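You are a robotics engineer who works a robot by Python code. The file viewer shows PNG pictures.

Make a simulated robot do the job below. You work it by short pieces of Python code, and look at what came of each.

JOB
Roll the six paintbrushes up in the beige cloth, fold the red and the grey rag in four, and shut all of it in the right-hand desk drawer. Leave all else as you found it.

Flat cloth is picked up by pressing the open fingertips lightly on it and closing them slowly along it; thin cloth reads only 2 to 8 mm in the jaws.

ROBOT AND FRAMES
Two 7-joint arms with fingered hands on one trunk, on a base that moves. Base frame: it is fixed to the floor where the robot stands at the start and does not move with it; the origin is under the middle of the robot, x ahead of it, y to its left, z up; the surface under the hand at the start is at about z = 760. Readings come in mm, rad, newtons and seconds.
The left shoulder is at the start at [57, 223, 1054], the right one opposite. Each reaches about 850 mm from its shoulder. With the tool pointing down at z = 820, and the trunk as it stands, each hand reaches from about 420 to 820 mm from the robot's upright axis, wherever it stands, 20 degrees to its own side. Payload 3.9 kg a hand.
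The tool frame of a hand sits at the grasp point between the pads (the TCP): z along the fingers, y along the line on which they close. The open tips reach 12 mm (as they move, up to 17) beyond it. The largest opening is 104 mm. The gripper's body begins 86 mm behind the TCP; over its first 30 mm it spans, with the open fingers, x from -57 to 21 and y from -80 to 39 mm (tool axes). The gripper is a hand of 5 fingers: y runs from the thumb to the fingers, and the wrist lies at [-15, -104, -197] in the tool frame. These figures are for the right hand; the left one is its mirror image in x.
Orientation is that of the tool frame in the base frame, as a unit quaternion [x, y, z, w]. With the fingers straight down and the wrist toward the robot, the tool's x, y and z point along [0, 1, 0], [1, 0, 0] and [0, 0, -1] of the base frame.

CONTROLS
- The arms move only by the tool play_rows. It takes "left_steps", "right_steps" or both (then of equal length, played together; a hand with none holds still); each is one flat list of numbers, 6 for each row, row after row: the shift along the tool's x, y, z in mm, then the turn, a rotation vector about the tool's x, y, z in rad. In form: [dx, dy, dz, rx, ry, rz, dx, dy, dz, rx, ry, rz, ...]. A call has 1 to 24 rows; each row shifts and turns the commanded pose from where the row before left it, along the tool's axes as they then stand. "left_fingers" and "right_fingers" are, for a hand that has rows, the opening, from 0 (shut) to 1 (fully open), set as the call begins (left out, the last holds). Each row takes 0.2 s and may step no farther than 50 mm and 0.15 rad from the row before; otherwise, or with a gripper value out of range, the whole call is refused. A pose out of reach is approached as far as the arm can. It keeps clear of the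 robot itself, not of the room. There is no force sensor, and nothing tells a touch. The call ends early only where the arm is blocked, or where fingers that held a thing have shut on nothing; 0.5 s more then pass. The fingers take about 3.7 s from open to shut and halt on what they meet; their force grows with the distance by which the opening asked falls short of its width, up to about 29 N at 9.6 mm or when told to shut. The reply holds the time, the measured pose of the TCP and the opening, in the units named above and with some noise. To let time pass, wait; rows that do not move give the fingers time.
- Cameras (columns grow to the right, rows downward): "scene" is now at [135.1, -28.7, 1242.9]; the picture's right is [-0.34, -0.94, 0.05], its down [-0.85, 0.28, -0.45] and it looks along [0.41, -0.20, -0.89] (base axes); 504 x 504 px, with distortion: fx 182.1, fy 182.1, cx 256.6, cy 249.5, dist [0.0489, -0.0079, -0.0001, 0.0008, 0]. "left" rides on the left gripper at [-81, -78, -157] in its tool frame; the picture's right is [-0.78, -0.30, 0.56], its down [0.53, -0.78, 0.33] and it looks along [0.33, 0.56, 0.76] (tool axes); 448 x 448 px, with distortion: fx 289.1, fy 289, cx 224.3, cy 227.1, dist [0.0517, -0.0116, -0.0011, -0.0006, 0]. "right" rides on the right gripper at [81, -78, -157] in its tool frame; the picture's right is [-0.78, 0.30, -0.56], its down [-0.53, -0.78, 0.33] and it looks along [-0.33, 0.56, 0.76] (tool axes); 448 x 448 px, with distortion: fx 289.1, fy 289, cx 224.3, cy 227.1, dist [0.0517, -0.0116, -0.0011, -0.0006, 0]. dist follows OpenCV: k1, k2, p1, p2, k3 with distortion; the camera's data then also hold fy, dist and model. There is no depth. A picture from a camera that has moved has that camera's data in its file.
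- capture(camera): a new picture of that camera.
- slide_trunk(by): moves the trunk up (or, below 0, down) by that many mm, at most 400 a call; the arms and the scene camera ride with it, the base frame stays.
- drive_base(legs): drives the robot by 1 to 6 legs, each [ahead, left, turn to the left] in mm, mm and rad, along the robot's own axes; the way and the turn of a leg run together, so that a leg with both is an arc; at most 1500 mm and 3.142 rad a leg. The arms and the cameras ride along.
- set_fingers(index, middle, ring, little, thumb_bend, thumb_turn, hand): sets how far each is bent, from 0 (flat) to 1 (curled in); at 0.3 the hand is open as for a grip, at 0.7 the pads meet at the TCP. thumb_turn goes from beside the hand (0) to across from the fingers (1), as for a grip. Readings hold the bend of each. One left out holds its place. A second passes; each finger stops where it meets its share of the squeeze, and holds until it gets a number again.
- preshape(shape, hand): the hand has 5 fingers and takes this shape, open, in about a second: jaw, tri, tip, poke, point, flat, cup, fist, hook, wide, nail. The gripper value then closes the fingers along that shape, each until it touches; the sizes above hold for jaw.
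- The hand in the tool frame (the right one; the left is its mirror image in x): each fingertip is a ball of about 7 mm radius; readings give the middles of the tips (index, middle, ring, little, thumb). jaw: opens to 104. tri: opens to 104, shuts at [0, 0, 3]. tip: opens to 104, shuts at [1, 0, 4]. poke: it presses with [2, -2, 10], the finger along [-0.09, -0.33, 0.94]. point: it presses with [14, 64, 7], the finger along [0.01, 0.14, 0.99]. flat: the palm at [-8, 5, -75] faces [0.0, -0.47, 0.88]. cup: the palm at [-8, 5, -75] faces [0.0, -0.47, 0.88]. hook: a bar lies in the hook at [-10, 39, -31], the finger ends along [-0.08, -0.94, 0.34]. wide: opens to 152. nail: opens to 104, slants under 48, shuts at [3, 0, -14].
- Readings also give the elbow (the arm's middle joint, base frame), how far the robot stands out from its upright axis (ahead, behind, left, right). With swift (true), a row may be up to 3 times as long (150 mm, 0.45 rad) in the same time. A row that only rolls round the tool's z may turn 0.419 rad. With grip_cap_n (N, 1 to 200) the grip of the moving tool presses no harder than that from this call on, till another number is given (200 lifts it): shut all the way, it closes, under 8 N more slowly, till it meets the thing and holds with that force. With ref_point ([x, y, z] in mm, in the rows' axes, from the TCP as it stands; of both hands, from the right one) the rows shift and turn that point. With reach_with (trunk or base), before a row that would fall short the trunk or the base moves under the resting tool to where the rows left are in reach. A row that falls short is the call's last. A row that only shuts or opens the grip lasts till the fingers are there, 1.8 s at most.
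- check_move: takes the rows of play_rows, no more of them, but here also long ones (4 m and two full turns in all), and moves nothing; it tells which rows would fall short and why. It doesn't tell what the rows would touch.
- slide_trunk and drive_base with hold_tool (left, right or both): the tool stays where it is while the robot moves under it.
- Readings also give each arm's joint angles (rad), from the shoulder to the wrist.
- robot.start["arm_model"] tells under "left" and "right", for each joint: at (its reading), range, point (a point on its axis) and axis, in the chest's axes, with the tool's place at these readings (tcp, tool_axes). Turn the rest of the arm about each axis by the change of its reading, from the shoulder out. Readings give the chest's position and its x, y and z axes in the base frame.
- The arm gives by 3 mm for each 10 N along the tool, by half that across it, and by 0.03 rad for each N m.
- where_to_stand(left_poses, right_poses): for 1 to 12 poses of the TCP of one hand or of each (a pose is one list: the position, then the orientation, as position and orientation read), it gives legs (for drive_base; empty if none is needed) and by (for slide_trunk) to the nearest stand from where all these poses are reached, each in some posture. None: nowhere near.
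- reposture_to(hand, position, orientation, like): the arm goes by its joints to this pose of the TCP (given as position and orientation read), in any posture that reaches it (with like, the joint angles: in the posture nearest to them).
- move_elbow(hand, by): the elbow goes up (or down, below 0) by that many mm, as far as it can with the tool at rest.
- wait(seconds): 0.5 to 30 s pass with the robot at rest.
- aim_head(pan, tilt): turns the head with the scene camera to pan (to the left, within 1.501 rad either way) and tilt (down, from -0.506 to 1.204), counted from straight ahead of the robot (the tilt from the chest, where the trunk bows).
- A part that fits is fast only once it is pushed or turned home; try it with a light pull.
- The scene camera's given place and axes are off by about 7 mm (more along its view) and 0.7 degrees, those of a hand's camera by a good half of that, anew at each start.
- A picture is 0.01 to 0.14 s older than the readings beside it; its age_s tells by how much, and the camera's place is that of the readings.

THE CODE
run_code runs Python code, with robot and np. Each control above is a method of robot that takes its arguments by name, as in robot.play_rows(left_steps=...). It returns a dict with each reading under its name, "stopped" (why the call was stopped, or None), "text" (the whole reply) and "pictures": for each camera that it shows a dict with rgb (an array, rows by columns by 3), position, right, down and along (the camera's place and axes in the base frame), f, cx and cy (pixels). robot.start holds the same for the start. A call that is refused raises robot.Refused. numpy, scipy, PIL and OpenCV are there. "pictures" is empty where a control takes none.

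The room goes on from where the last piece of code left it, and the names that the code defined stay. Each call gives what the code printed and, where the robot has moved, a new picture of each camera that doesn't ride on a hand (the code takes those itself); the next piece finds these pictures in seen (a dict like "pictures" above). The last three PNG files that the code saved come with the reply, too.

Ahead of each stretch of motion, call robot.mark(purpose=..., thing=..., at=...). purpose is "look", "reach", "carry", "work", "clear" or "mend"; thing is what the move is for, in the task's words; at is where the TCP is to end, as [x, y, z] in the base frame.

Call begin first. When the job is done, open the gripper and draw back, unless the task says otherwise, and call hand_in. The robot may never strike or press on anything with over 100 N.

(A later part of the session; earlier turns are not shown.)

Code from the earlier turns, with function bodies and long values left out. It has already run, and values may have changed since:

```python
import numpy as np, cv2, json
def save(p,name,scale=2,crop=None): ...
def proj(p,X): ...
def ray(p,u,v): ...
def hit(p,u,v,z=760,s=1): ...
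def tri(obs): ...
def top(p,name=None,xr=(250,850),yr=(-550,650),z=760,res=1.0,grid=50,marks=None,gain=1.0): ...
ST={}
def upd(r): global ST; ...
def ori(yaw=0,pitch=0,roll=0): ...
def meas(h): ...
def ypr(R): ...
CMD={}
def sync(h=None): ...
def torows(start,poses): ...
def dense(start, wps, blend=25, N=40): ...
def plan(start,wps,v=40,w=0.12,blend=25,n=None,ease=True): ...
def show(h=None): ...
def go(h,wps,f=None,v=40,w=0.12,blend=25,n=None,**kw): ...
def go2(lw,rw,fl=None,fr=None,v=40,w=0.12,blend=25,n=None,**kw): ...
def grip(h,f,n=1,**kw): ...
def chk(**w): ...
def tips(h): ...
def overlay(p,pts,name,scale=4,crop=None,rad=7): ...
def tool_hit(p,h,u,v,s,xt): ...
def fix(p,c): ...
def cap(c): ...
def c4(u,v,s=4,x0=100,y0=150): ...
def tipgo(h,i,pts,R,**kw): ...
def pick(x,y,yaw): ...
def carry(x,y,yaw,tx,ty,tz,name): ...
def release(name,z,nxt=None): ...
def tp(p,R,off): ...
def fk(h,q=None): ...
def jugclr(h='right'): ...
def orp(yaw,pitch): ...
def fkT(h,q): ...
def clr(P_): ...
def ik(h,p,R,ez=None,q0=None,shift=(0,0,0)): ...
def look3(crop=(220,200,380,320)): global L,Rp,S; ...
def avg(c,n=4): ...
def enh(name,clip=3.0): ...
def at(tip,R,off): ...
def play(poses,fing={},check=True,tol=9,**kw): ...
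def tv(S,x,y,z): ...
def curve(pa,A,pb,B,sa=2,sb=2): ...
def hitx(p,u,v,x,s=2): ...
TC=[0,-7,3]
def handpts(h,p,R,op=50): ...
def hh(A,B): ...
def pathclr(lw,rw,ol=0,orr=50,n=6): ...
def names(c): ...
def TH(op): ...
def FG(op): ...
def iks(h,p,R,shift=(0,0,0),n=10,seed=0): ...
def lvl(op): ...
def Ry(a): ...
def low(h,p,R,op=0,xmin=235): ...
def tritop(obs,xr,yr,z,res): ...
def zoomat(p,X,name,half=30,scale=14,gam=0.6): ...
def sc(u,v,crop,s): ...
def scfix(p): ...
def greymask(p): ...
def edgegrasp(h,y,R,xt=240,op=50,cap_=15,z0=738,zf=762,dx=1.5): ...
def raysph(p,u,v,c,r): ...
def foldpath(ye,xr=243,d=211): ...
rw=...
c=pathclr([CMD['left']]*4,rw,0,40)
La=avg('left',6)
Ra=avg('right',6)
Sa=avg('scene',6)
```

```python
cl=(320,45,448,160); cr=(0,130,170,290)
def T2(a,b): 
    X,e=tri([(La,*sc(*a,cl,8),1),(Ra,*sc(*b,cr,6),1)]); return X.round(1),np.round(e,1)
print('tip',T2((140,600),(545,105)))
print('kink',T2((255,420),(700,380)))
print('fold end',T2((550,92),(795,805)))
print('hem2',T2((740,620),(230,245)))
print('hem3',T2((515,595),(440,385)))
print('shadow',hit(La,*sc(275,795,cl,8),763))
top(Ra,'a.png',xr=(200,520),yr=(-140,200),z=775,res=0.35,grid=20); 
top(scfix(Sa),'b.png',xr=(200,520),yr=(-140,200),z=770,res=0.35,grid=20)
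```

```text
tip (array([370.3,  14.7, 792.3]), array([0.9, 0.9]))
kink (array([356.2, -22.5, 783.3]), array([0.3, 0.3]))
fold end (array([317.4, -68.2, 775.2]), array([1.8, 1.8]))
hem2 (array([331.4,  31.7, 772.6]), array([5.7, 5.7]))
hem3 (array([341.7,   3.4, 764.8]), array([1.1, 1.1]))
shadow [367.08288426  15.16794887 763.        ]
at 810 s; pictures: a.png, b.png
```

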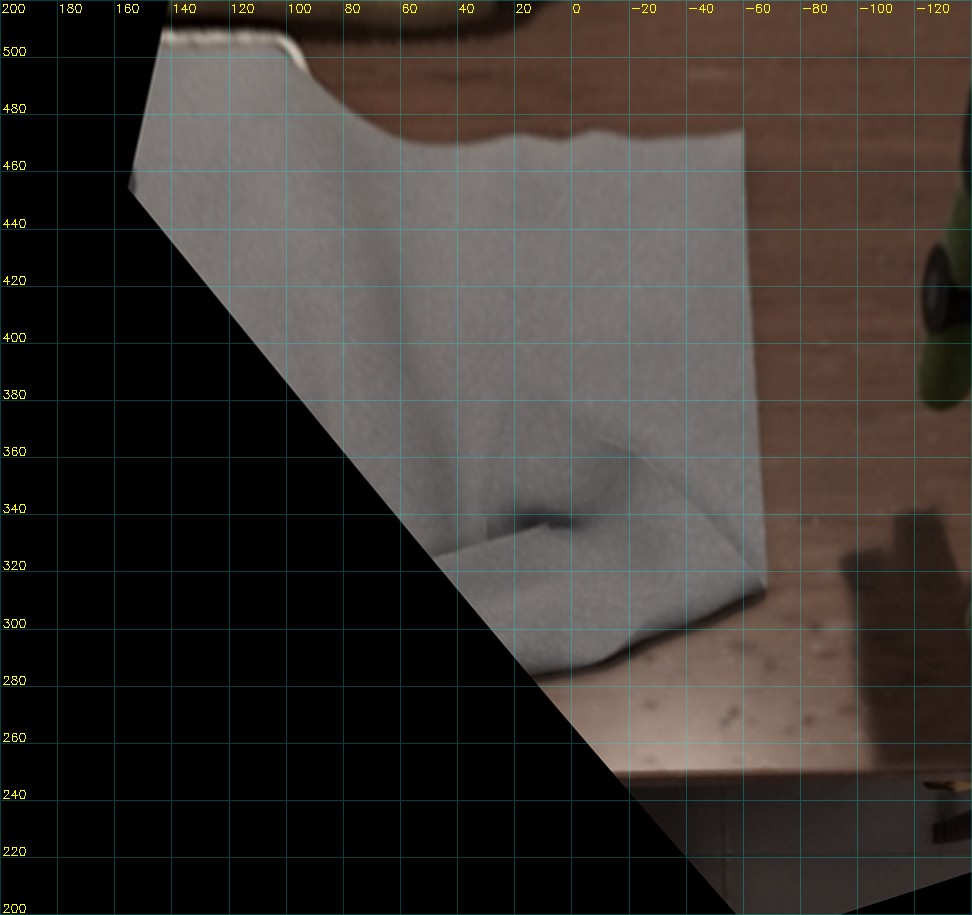

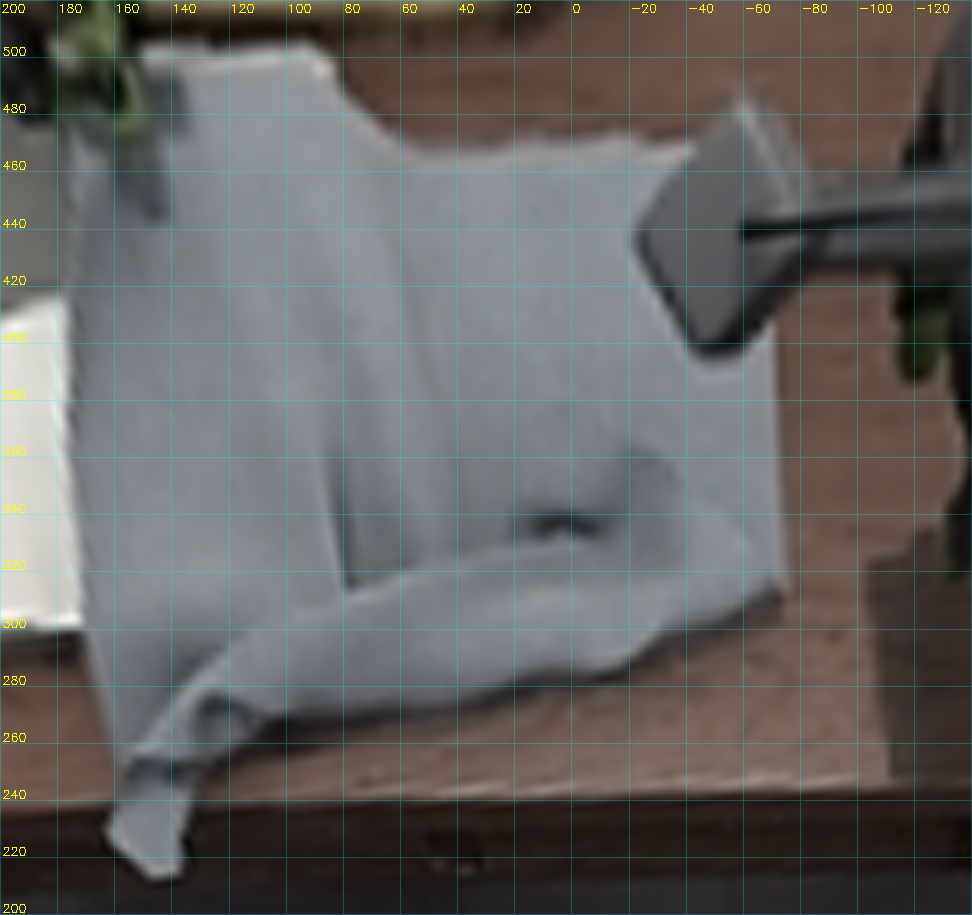

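```python
Rg=ori(15,10)
W1=[(np.array([345,-40,840.]),ori(10,3)),(np.array([365,6,812.]),Rg),(np.array([363,6,779.]),Rg)]
W2=[(np.array([353,4,781.]),Rg),(np.array([335,-22,815.]),ori(12,0)),(np.array([290,-58,818.]),ori(10,-20)),(np.array([250,-66,785.]),ori(10,-40)),(np.array([238,-66,768.]),ori(10,-48))]
chk(right=W1+W2)
print(pathclr([CMD['left']]*8,W1+W2,0,40))
print([low('right',p,R,40) for p,R in W1])
q=None
for p,R in W1+W2:
    print(ik('right',p,R))
print(ST['text'] if 'text' in ST else ST.keys())
```

```text
every row is in reach
right fingertips at the last pose, as now bent (base frame): [[258.0, -54.0, 785.0], [261.0, -72.0, 785.0], [198.0, -99.0, 800.0], [195.0, -112.0, 803.0], [223.0, -69.0, 745.0]]
[228, 209, 190, 172, 153, 141, 129, 118, 107, 96, 97, 97, 97, 98, 98, 99, 101, 102, 103, 105, 113, 120, 127, 134, 141, 154, 167, 181, 195, 209, 218, 226, 235, 243, 251, 254, 256, 259, 262, 264]
[np.float64(828.6), np.float64(797.4), np.float64(764.4)]
(array([ 1.82728737,  0.3758769 , -1.66354155,  1.73536559,  1.06005791,
       -1.29046028,  1.2851565 ]), np.float64(0.001034854142379426), array([[-140.42222   , -190.36286   , 1043.44715   ],
       [-140.32608676, -259.96271022, 1043.61178444],
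       [ -49.15580565, -295.95831226, 1050.42041802],
       [ 171.07142552, -361.39745501, 1064.94210202],
       [ 211.24081351, -271.30158942, 1058.53045812],
       [ 255.01252554,  -71.06719122, 1042.47954764],
       [ 285.32712536,  -65.69702458,  996.88306663],
       [ 344.99936443,  -40.00030107,  839.99986205]]))
(array([ 1.75103968,  0.19904499, -1.6260207 ,  1.43482939,  1.17098161,
       -1.26010678,  1.05080926]), np.float64(0.0021399547056650107), array([[-140.42222   , -190.36286   , 1043.44715   ],
       [-140.32542403, -259.96271408, 1043.60977347],
       [ -43.99844783, -279.32988847, 1043.40648084],
       [ 184.77272841, -304.90494285, 1041.75159509],
       [ 235.35281721, -220.14878843, 1036.28045804],
       [ 302.56777035,  -26.21859793, 1024.4254698 ],
       [ 326.71580518,  -19.7298281 ,  975.41916489],
       [ 364.99861167,    5.9993363 ,  811.99990329]]))
(array([ 1.70435255,  0.19600354, -1.66516731,  1.43176921,  1.12378503,
       -1.21220924,  1.07760345]), np.float64(0.0020969538025798584), array([[-140.42222   , -190.36286   , 1043.44715   ],
       [-140.32509459, -259.96271657, 1043.60851935],
       [ -44.05617609, -279.04707357, 1038.90726747],
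       [ 184.41260292, -304.01085075, 1025.79568435],
       [ 234.46169706, -219.53711151, 1014.34470444],
       [ 300.56842539,  -26.21927837,  991.4258457 ],
       [ 324.71583543,  -19.72982116,  942.41932396],
       [ 362.9986098 ,    5.99932405,  779.00005181]]))
(array([ 1.71204214,  0.21340621, -1.67009689,  1.48277018,  1.11858243,
       -1.22411053,  1.11047176]), np.float64(0.0019061800603820897), array([[-140.42222   , -190.36286   , 1043.44715   ],
       [-140.32514481, -259.96271615, 1043.60872694],
       [ -44.36880172, -280.71981261, 1039.66599011],
       [ 183.72022346, -309.66779697, 1028.24230643],
       [ 230.93279842, -223.59115505, 1016.6813727 ],
       [ 290.56942501,  -28.22004246,  993.42612219],
       [ 314.71604091,  -21.72976035,  944.41931839],
       [ 352.9987542 ,    3.99937661,  781.00003064]]))
(array([ 1.78862719,  0.34691861, -1.70871596,  1.77968041,  0.94046725,
       -1.25621884,  1.36808108]), np.float64(0.0007850535235654064), array([[-140.42222   , -190.36286   , 1043.44715   ],
       [-140.32573157, -259.96271214, 1043.61077112],
       [ -47.9597939 , -293.30381762, 1046.92123146],
       [ 174.45634759, -352.4449481 , 1052.07546433],
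       [ 207.62054363, -260.18398505, 1039.42646581],
       [ 235.91450413,  -58.36731708, 1012.28310871],
       [ 268.31406463,  -51.45326121,  968.35911985],
       [ 334.99949197,  -22.00033749,  815.00000747]]))
(array([ 1.71649093,  0.49124002, -1.81004592,  2.20034779,  0.38553281,
       -1.45642115,  1.72246309]), np.float64(0.0010410940129167423), array([[-140.42222   , -190.36286   , 1043.44715   ],
       [-140.3251746 , -259.96271591, 1043.60884687],
       [ -53.71908489, -306.26462891, 1040.49964569],
       [ 157.41489117, -397.16332295, 1028.11159412],
       [ 161.76470049, -300.8282859 , 1006.37330476],
       [ 129.4692309 , -101.51659548,  967.66076419],
       [ 174.91055696,  -93.46967221,  937.70756191],
       [ 290.00032983,  -58.00006431,  818.0004667 ]]))
(array([ 1.51686434,  0.44623806, -2.07458019,  2.29998639, -0.29312988,
       -1.74081854,  1.90507785]), np.float64(0.002412096361226705), array([[-140.42222   , -190.36286   , 1043.44715   ],
       [-140.32437   , -259.96272745, 1043.60336998],
       [ -54.13524599, -302.36084014, 1022.91525158],
       [ 152.12275726, -385.50097114,  963.42520299],
       [ 130.27785112, -296.65328624,  926.00126389],
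       [  48.90044759, -116.67301363,  868.98710463],
       [ 101.68824892, -107.32839566,  856.61775646],
       [ 250.00100565,  -65.99967155,  785.00093727]]))
(array([ 1.4519099 ,  0.38510027, -2.21008544,  2.23857272, -0.52208175,
       -1.85651977,  1.97223482]), np.float64(0.002667151374756753), array([[-140.42222   , -190.36286   , 1043.44715   ],
       [-140.32434551, -259.96273149, 1043.60156628],
       [ -53.35376908, -296.88012481, 1016.63192555],
       [ 151.85528406, -368.16039438,  940.461216  ],
       [ 122.38519476, -285.93401781,  894.18105697],
       [  27.37216533, -118.35385087,  822.38504977],
       [  81.34125584, -108.80039731,  817.59456417],
       [ 238.00119752,  -65.99949306,  768.00093822]]))
dict_keys(['stopped', 't', 'left_position', 'left_orientation', 'left_opening', 'left_shape', 'left_bend', 'left_fingertips', 'left_joint angles', 'left_elbow', 'right_position', 'right_orientation', 'right_opening', 'right_shape', 'right_bend', 'right_fingertips', 'right_joint angles', 'right_elbow', 'trunk travel left (down, up)', 'robot x, y, heading', 'stands out', 'chest position', 'chest axes', 'head pan, tilt', "left joints allow a turn about the tool's z of", 'stopped in row 4 (left hand)', "right joints allow a turn about the tool's z of", 'right hand out of reach, approached as far as the arm can', 'stopped in row 5 (right hand)', 'stopped in row 9 (right hand)'])
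at 810 s; pictures: scene
```

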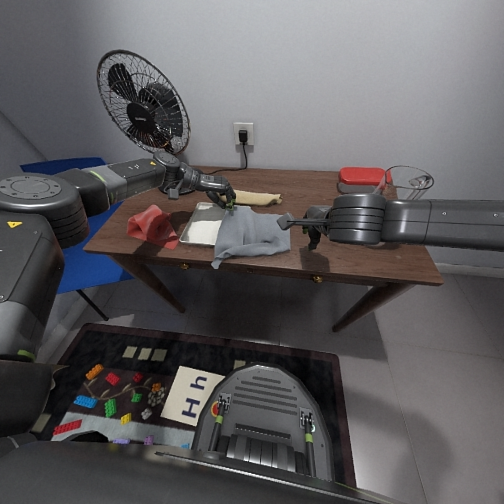

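```python
robot.mark(purpose='reach',thing='near right corner of the grey rag',at=[363,6,779])
go('right',W1,f=0.40,v=[35,30,14],blend=15)
show('right'); print(tips('right'))
L=cap('left'); Rp=cap('right'); save(L,'a.png',5,(280,20,448,190)); save(Rp,'b.png',4,(120,170,340,390))
```

```text
right [363.9   5.9 778.7] [14.7 10.  -0.2] err [ 0.9 -0.1 -0.3] open 39.0 elbow [178.0, -302.0, 1031.0] q [ 1.71  0.18 -1.7   1.41  1.14 -1.18  1.08]
[[387.9  21.6 769.6]
 [391.1   3.1 770. ]
 [373.1 -17.7 835.4]
 [377.2 -29.2 841. ]
 [336.8  -2.  780.8]]
at 812 s; pictures: scene, a.png, b.png
```

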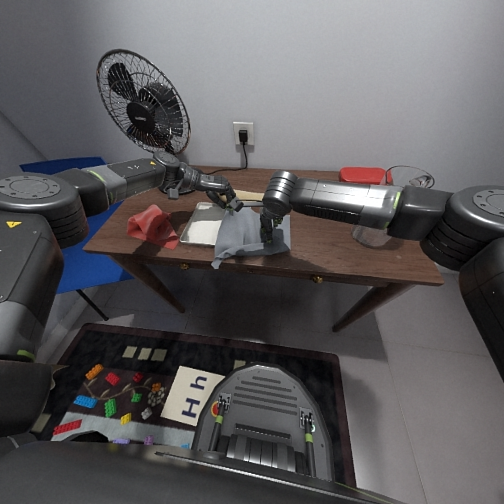

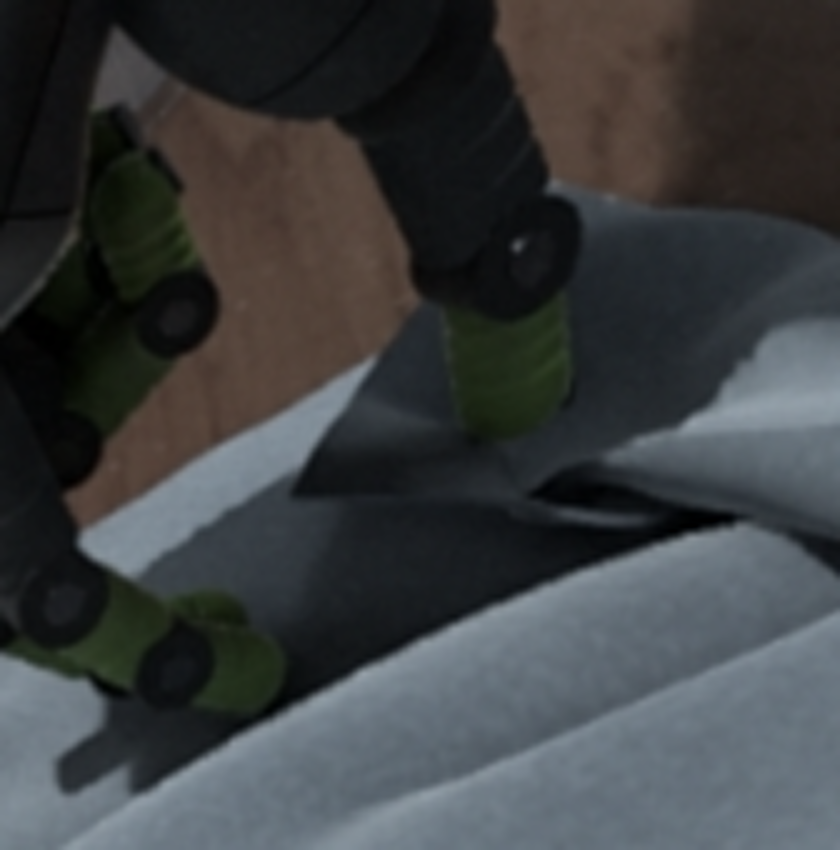

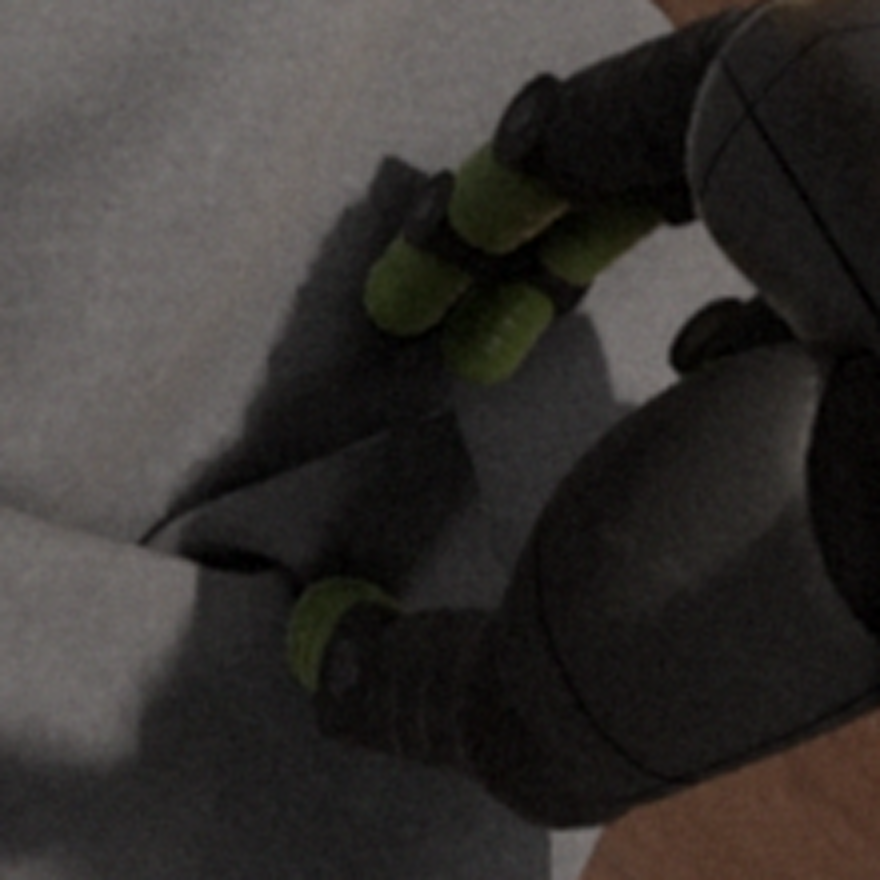

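```python
p0=CMD['right'][0]; p1=np.array([354,4,783.])
rows=[(p0+(p1-p0)*min(1,(i+1)/6),Rg) for i in range(9)]
play({'right':rows},{'right':0},grip_cap_n=15)
T=tips('right'); show('right'); print(T, np.linalg.norm(T[:2]-T[4],axis=1))
L=cap('left'); Rp=cap('right'); save(L,'a.png',5,(280,20,448,190)); save(Rp,'b.png',4,(120,170,340,390))
```

```text
right [355.3   4.  782.7] [14.7  9.8 -0.2] err [ 1.3  0.  -0.3] open 0.0 elbow [178.0, -307.0, 1033.0] q [ 1.72  0.2  -1.7   1.45  1.13 -1.2   1.11]
[[352.7  12.3 779.3]
 [356.4  -6.1 778.8]
 [365.3 -20.1 843.4]
 [367.7 -30.  847.6]
 [346.3   1.5 780.7]] [12.63170614 12.78201862]
at 815 s; pictures: scene, a.png, b.png
```

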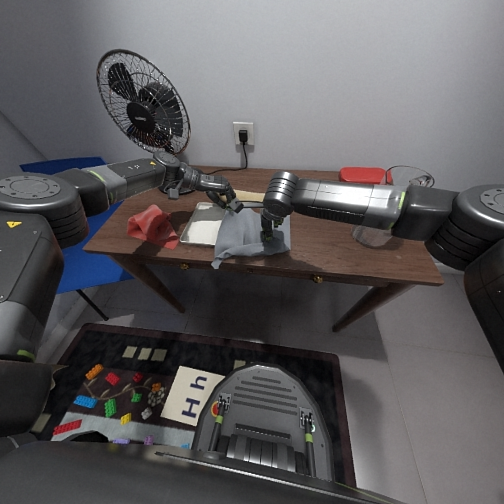

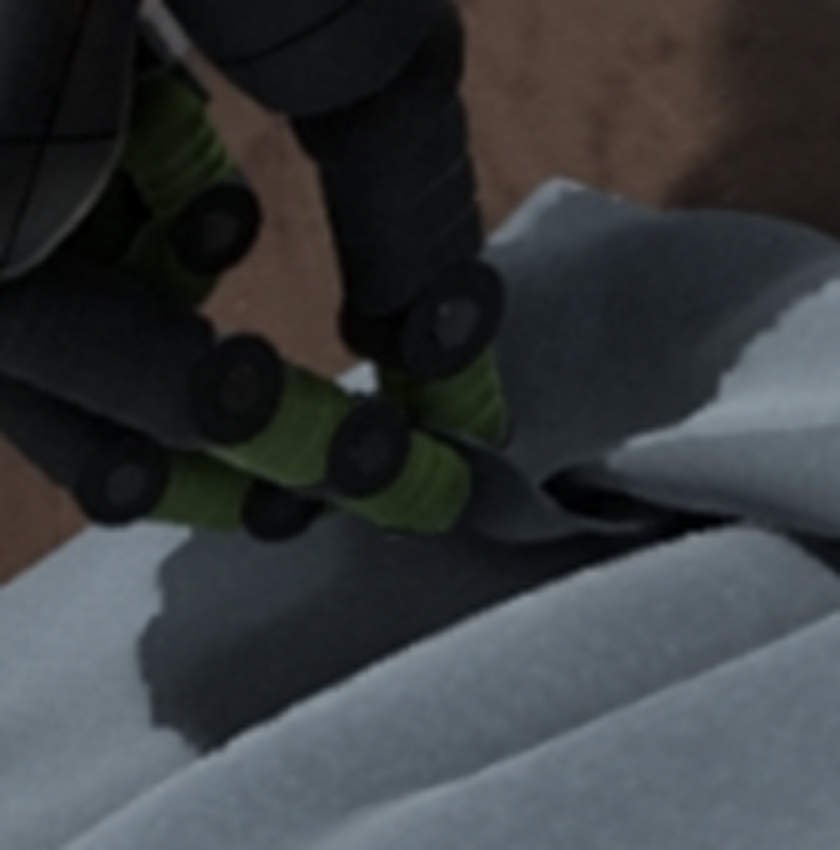

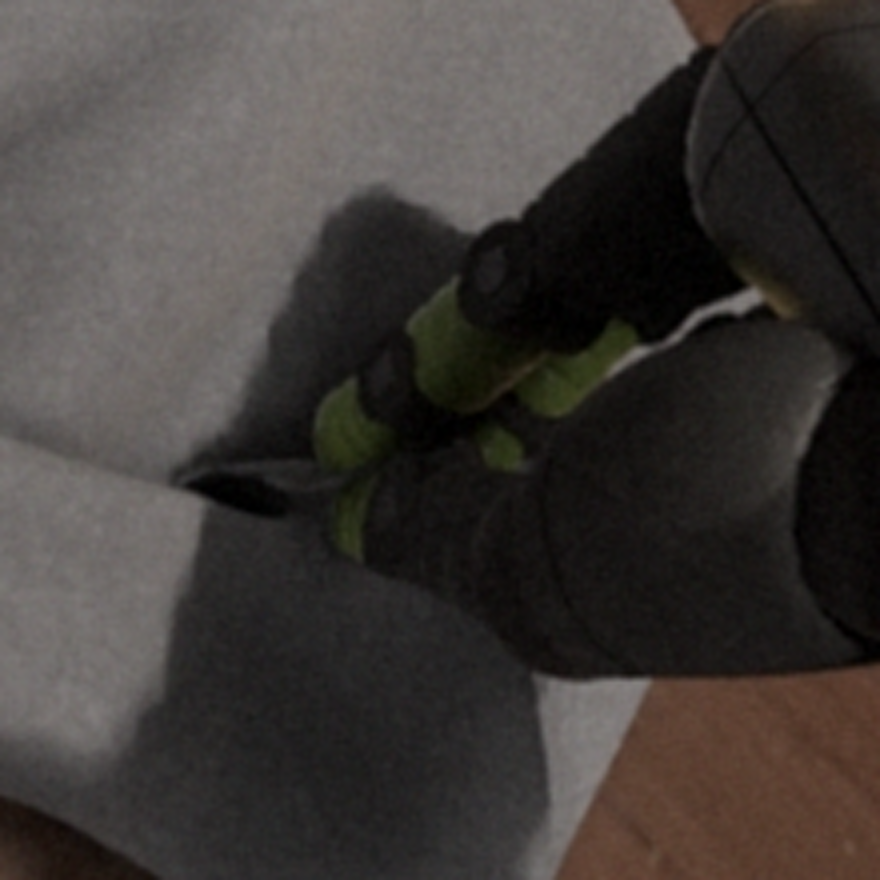

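```python
robot.mark(purpose='work',thing='spread the grey rag: turn its near right corner out',at=[262,-62,800])
go('right',[(np.array([338,-16,815.]),ori(12,0)),(np.array([295,-52,822.]),ori(10,-20)),(np.array([262,-62,800.]),ori(10,-36))],v=18,blend=20)
T=tips('right'); show('right'); print(T, np.linalg.norm(T[:2]-T[4],axis=1))
look3((190,180,320,290))
```

```text
right [262.4 -61.7 800.3] [ 10.4 -36.1  -0.2] err [0.4 0.3 0.3] open 0.0 elbow [152.0, -386.0, 992.0] q [ 1.6   0.44 -2.04  2.28 -0.12 -1.66  1.91]
[[ 261.7  -53.7  797.7]
 [ 265.9  -71.2  796.6]
 [ 225.5  -94.4  851. ]
 [ 223.2 -106.3  855. ]
 [ 257.5  -62.7  792.2]] [11.35297318 12.73459854]
at 817 s; pictures: scene, a.png, b.png, c.png
```

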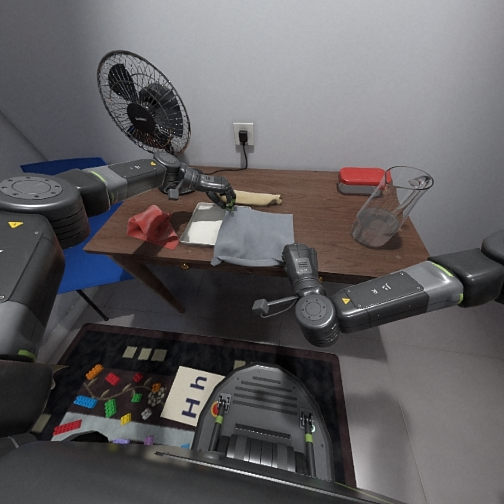

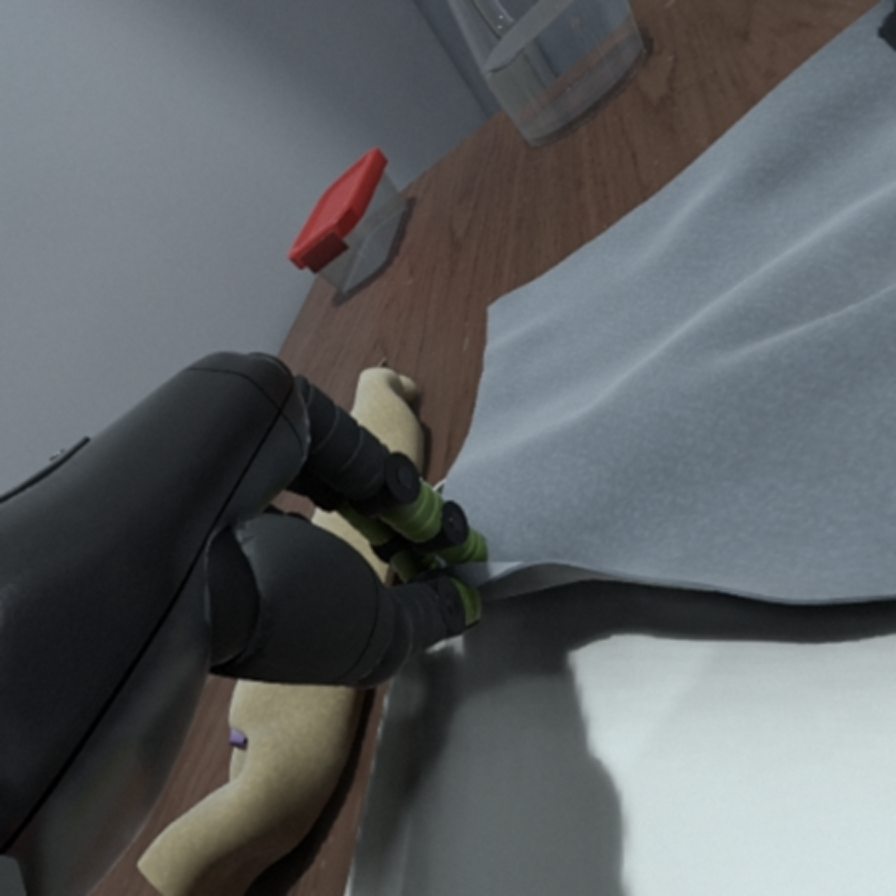

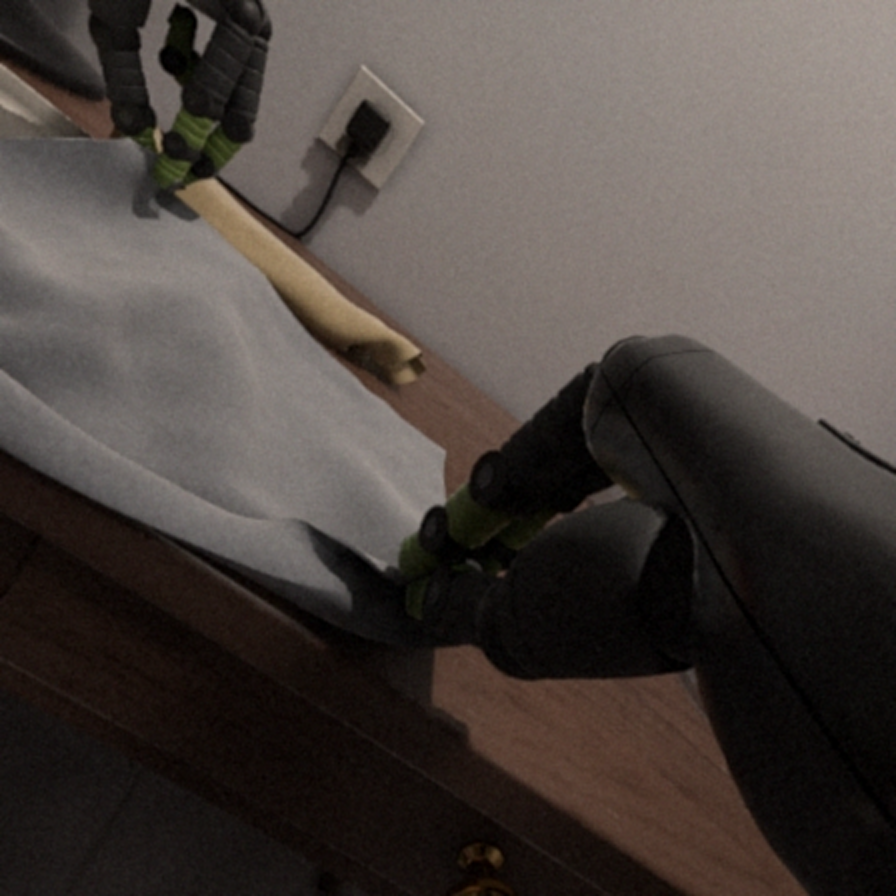

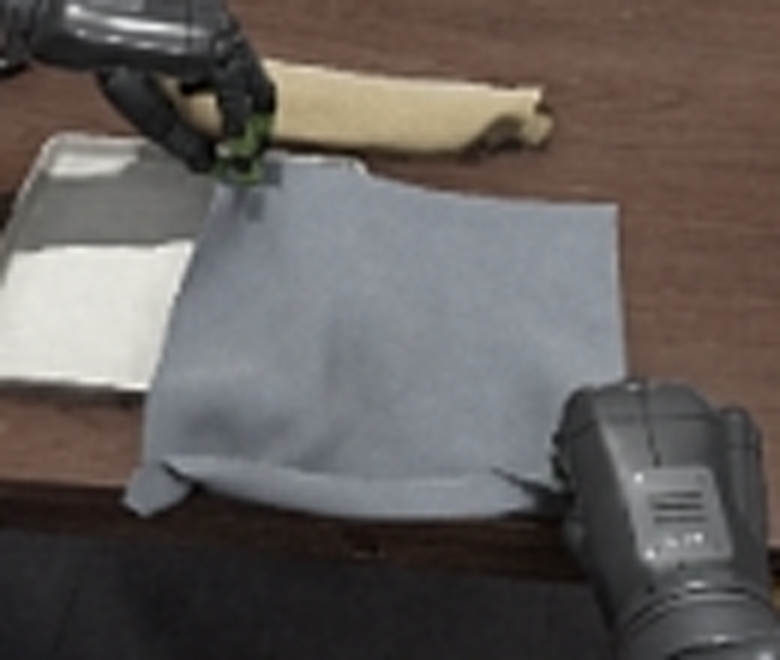

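```python
Sa=avg('scene',6); Ra=avg('right',6); La=avg('left',4)
top(scfix(Sa),'a.png',xr=(180,530),yr=(-140,220),z=765,res=0.4,grid=20)
save(Ra,'b.png',4,(0,130,270,360)); enh('b.png')
```

```text
at 817 s; pictures: a.png, b.png
```

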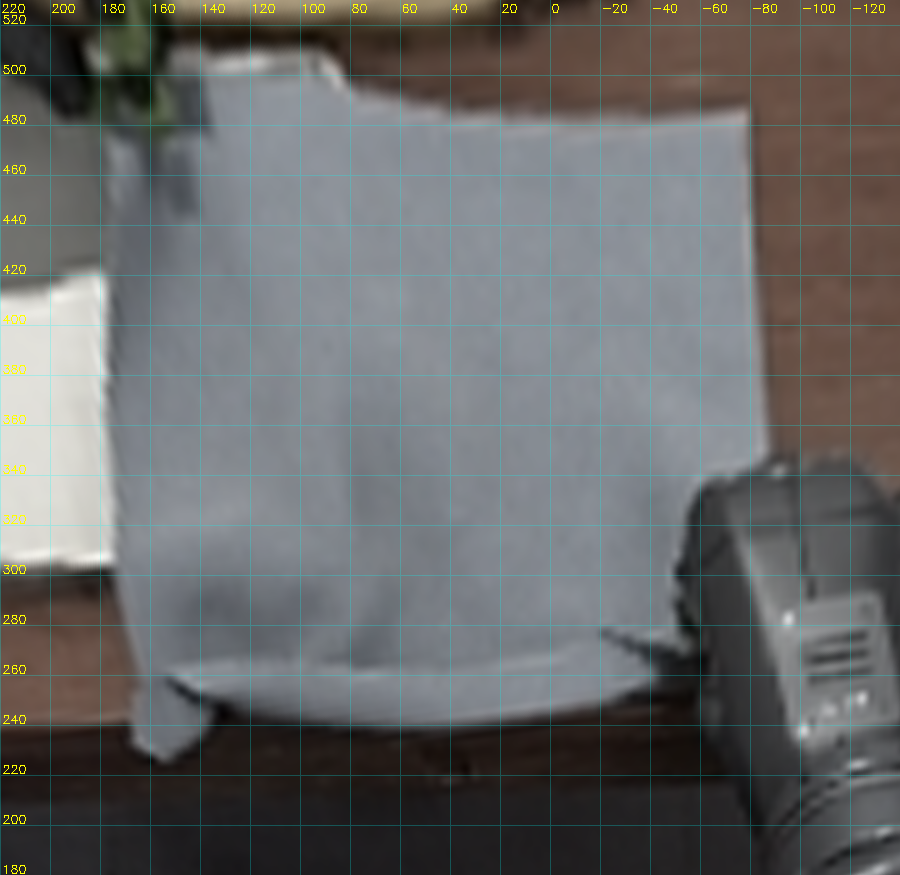

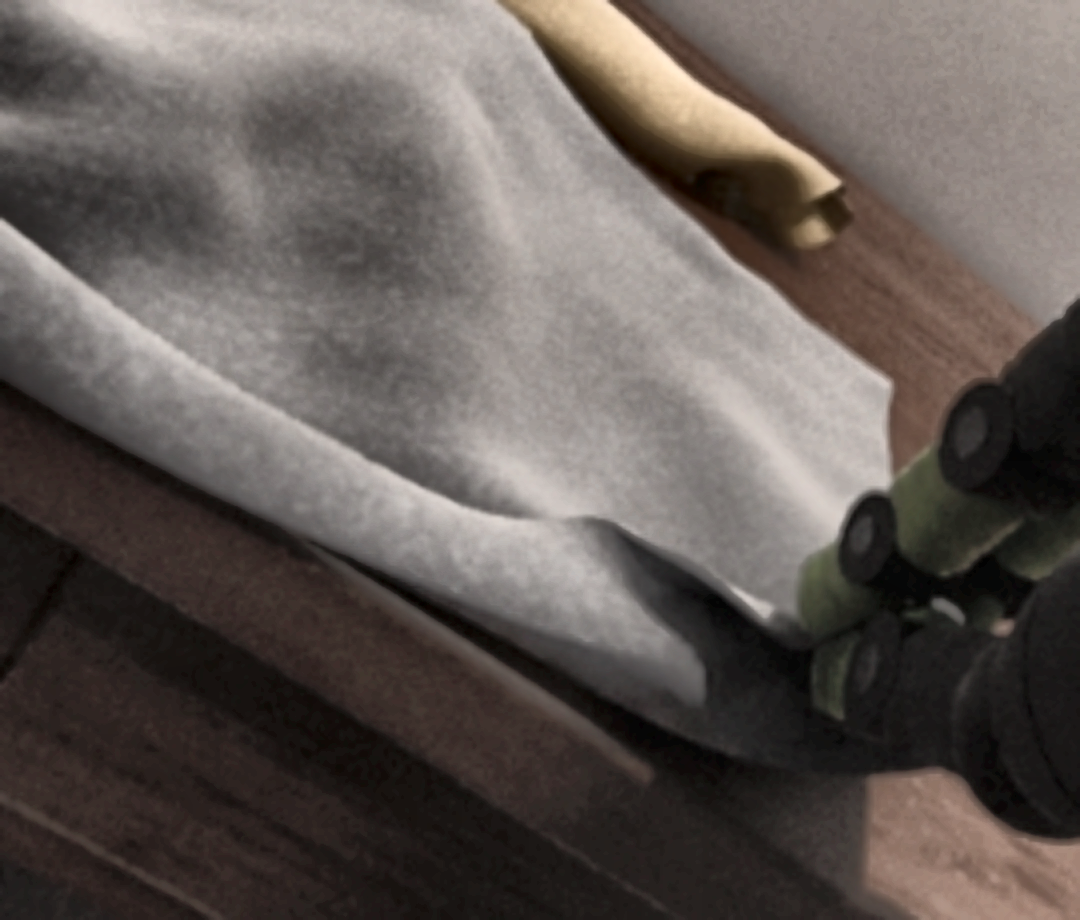

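```python
robot.mark(purpose='work',thing='spread the grey rag: lay its near right corner over the desk edge',at=[228,-72,766])
go('right',[(np.array([240,-68,788.]),ori(10,-44)),(np.array([228,-72,766.]),ori(10,-48))],v=12,blend=12)
T=tips('right'); show(); print(T, np.linalg.norm(T[:2]-T[4],axis=1))
Sa=avg('scene',6); Ra=avg('right',4); La=avg('left',4)
top(scfix(Sa),'a.png',xr=(180,530),yr=(-140,220),z=765,res=0.4,grid=20)
save(Ra,'b.png',2); save(La,'c.png',2)
```

```text
left [458.5 152.7 804.3] [-74.  -19.7  -0.1] err [ 0.5  0.7 -0.7] open 0.0 elbow [136.0, 348.0, 1037.0] q [ 1.75  0.58 -2.    0.8  -0.19  1.03  1.55]
right [228.6 -71.7 765.4] [ 10.  -48.    0.1] err [ 0.6  0.3 -0.6] open 0.0 elbow [129.0, -387.0, 918.0] q [ 1.35  0.44 -2.15  2.23 -0.61 -1.81  1.91]
[[ 228.4  -63.6  763.1]
 [ 232.8  -81.1  762.1]
 [ 182.3 -106.2  806.2]
 [ 179.2 -118.2  809.2]
 [ 226.   -74.1  756.6]] [12.58014308 11.20223192]
at 819 s; pictures: scene, a.png, b.png, c.png
```

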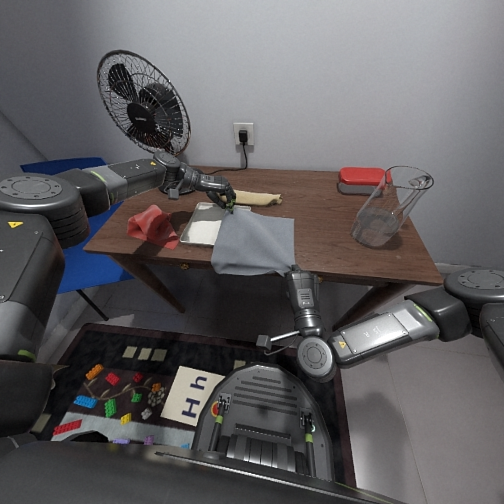

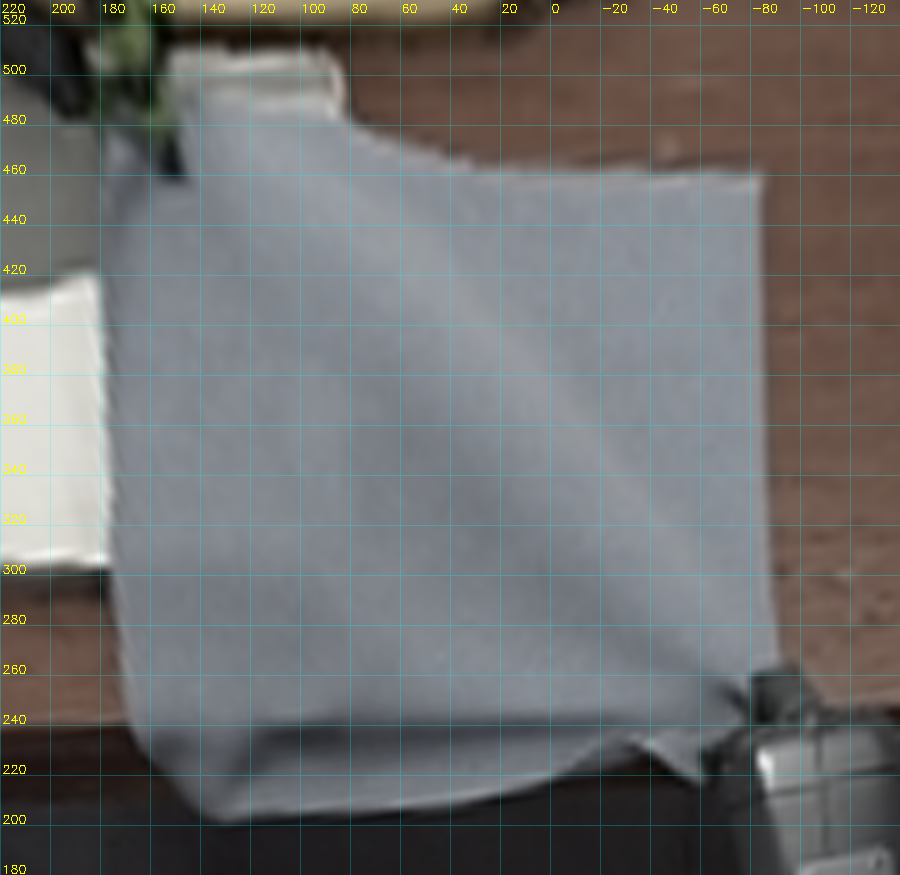

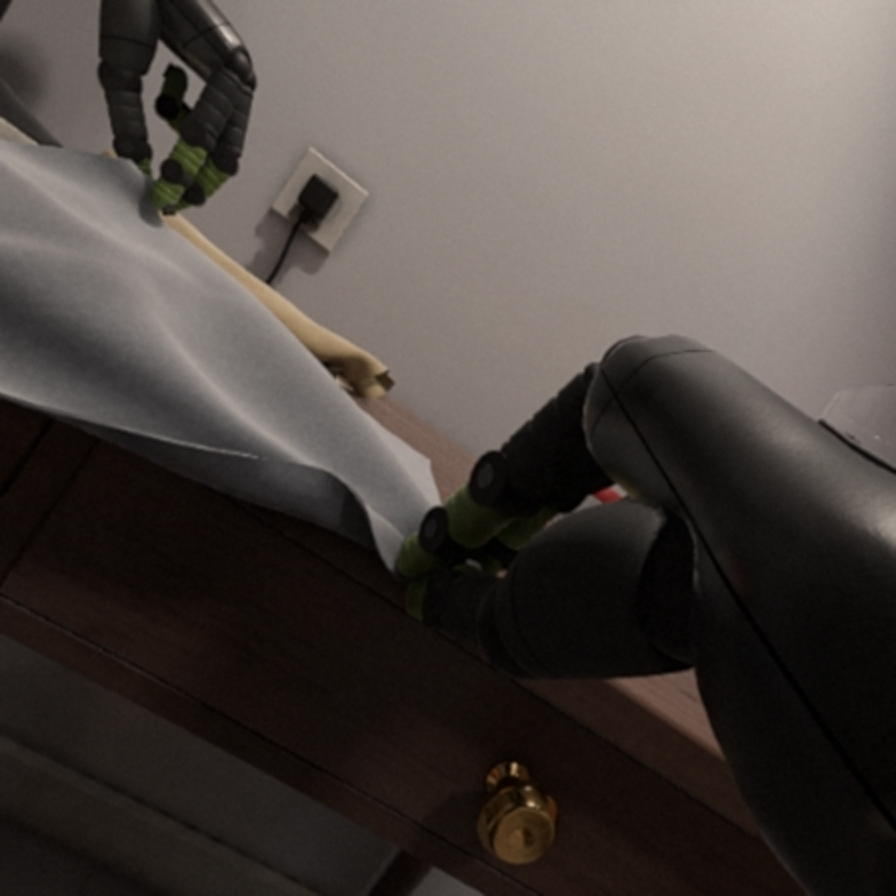

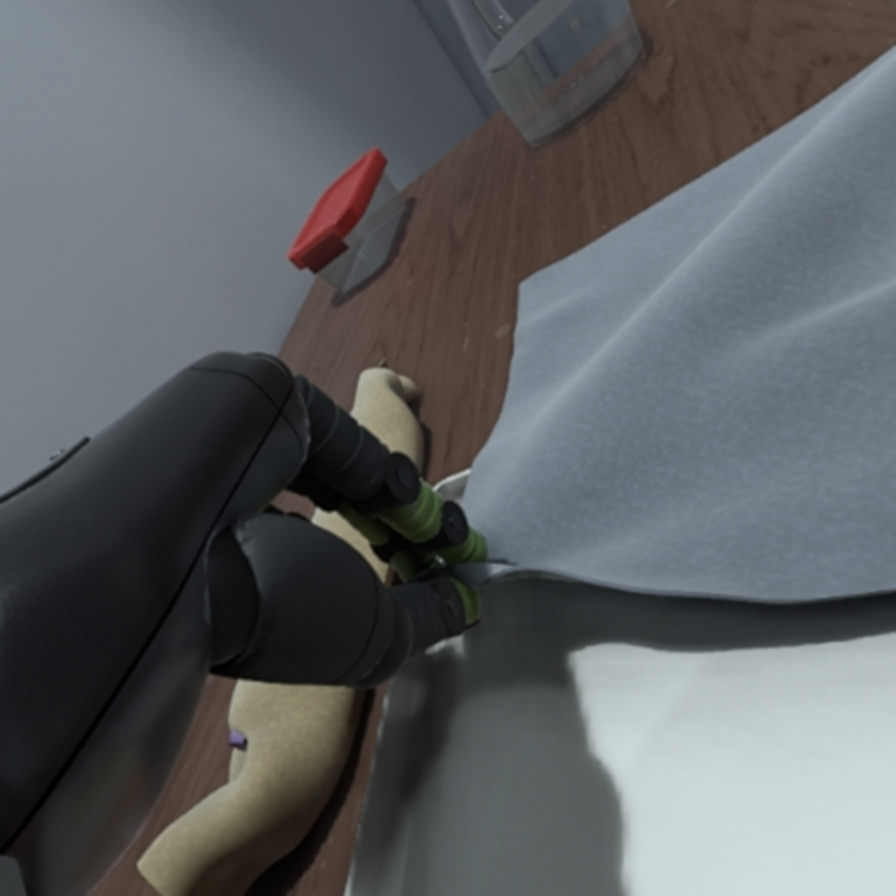

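```python
robot.mark(purpose='work',thing='lay the grey rag flat on the desk',at=[243,-72,769])
go2([(np.array([475,152,803.]),CMD['left'][1])],[(np.array([243,-72,769.]),ori(10,-48))],v=6)
robot.mark(purpose='clear',thing='near right corner of the grey rag',at=[195,-60,765])
grip('right',0.35,n=4)
go('right',[(np.array([215,-72,772.]),ori(10,-48)),(np.array([185,-40,775.]),ori(18,-50))],v=16,blend=12)
show()
Sa=avg('scene',6); Ra=avg('right',4); La=avg('left',4)
top(scfix(Sa),'a.png',xr=(180,530),yr=(-140,220),z=765,res=0.4,grid=20)
save(Ra,'b.png',2); save(La,'c.png',2)
```

```text
left [475.5 152.6 802.4] [-74.  -19.7  -0.1] err [ 0.5  0.6 -0.6] open 0.0 elbow [149.0, 322.0, 1025.0] q [ 1.71  0.49 -1.99  0.62 -0.18  1.12  1.53]
right [185.9 -39.9 774.9] [ 18.3 -50.1  -0.5] err [ 0.9  0.1 -0.1] open 36.0 elbow [91.0, -400.0, 866.0] q [ 1.13  0.49 -2.02  2.29 -0.84 -1.67  1.68]
at 824 s; pictures: scene, a.png, b.png, c.png
```

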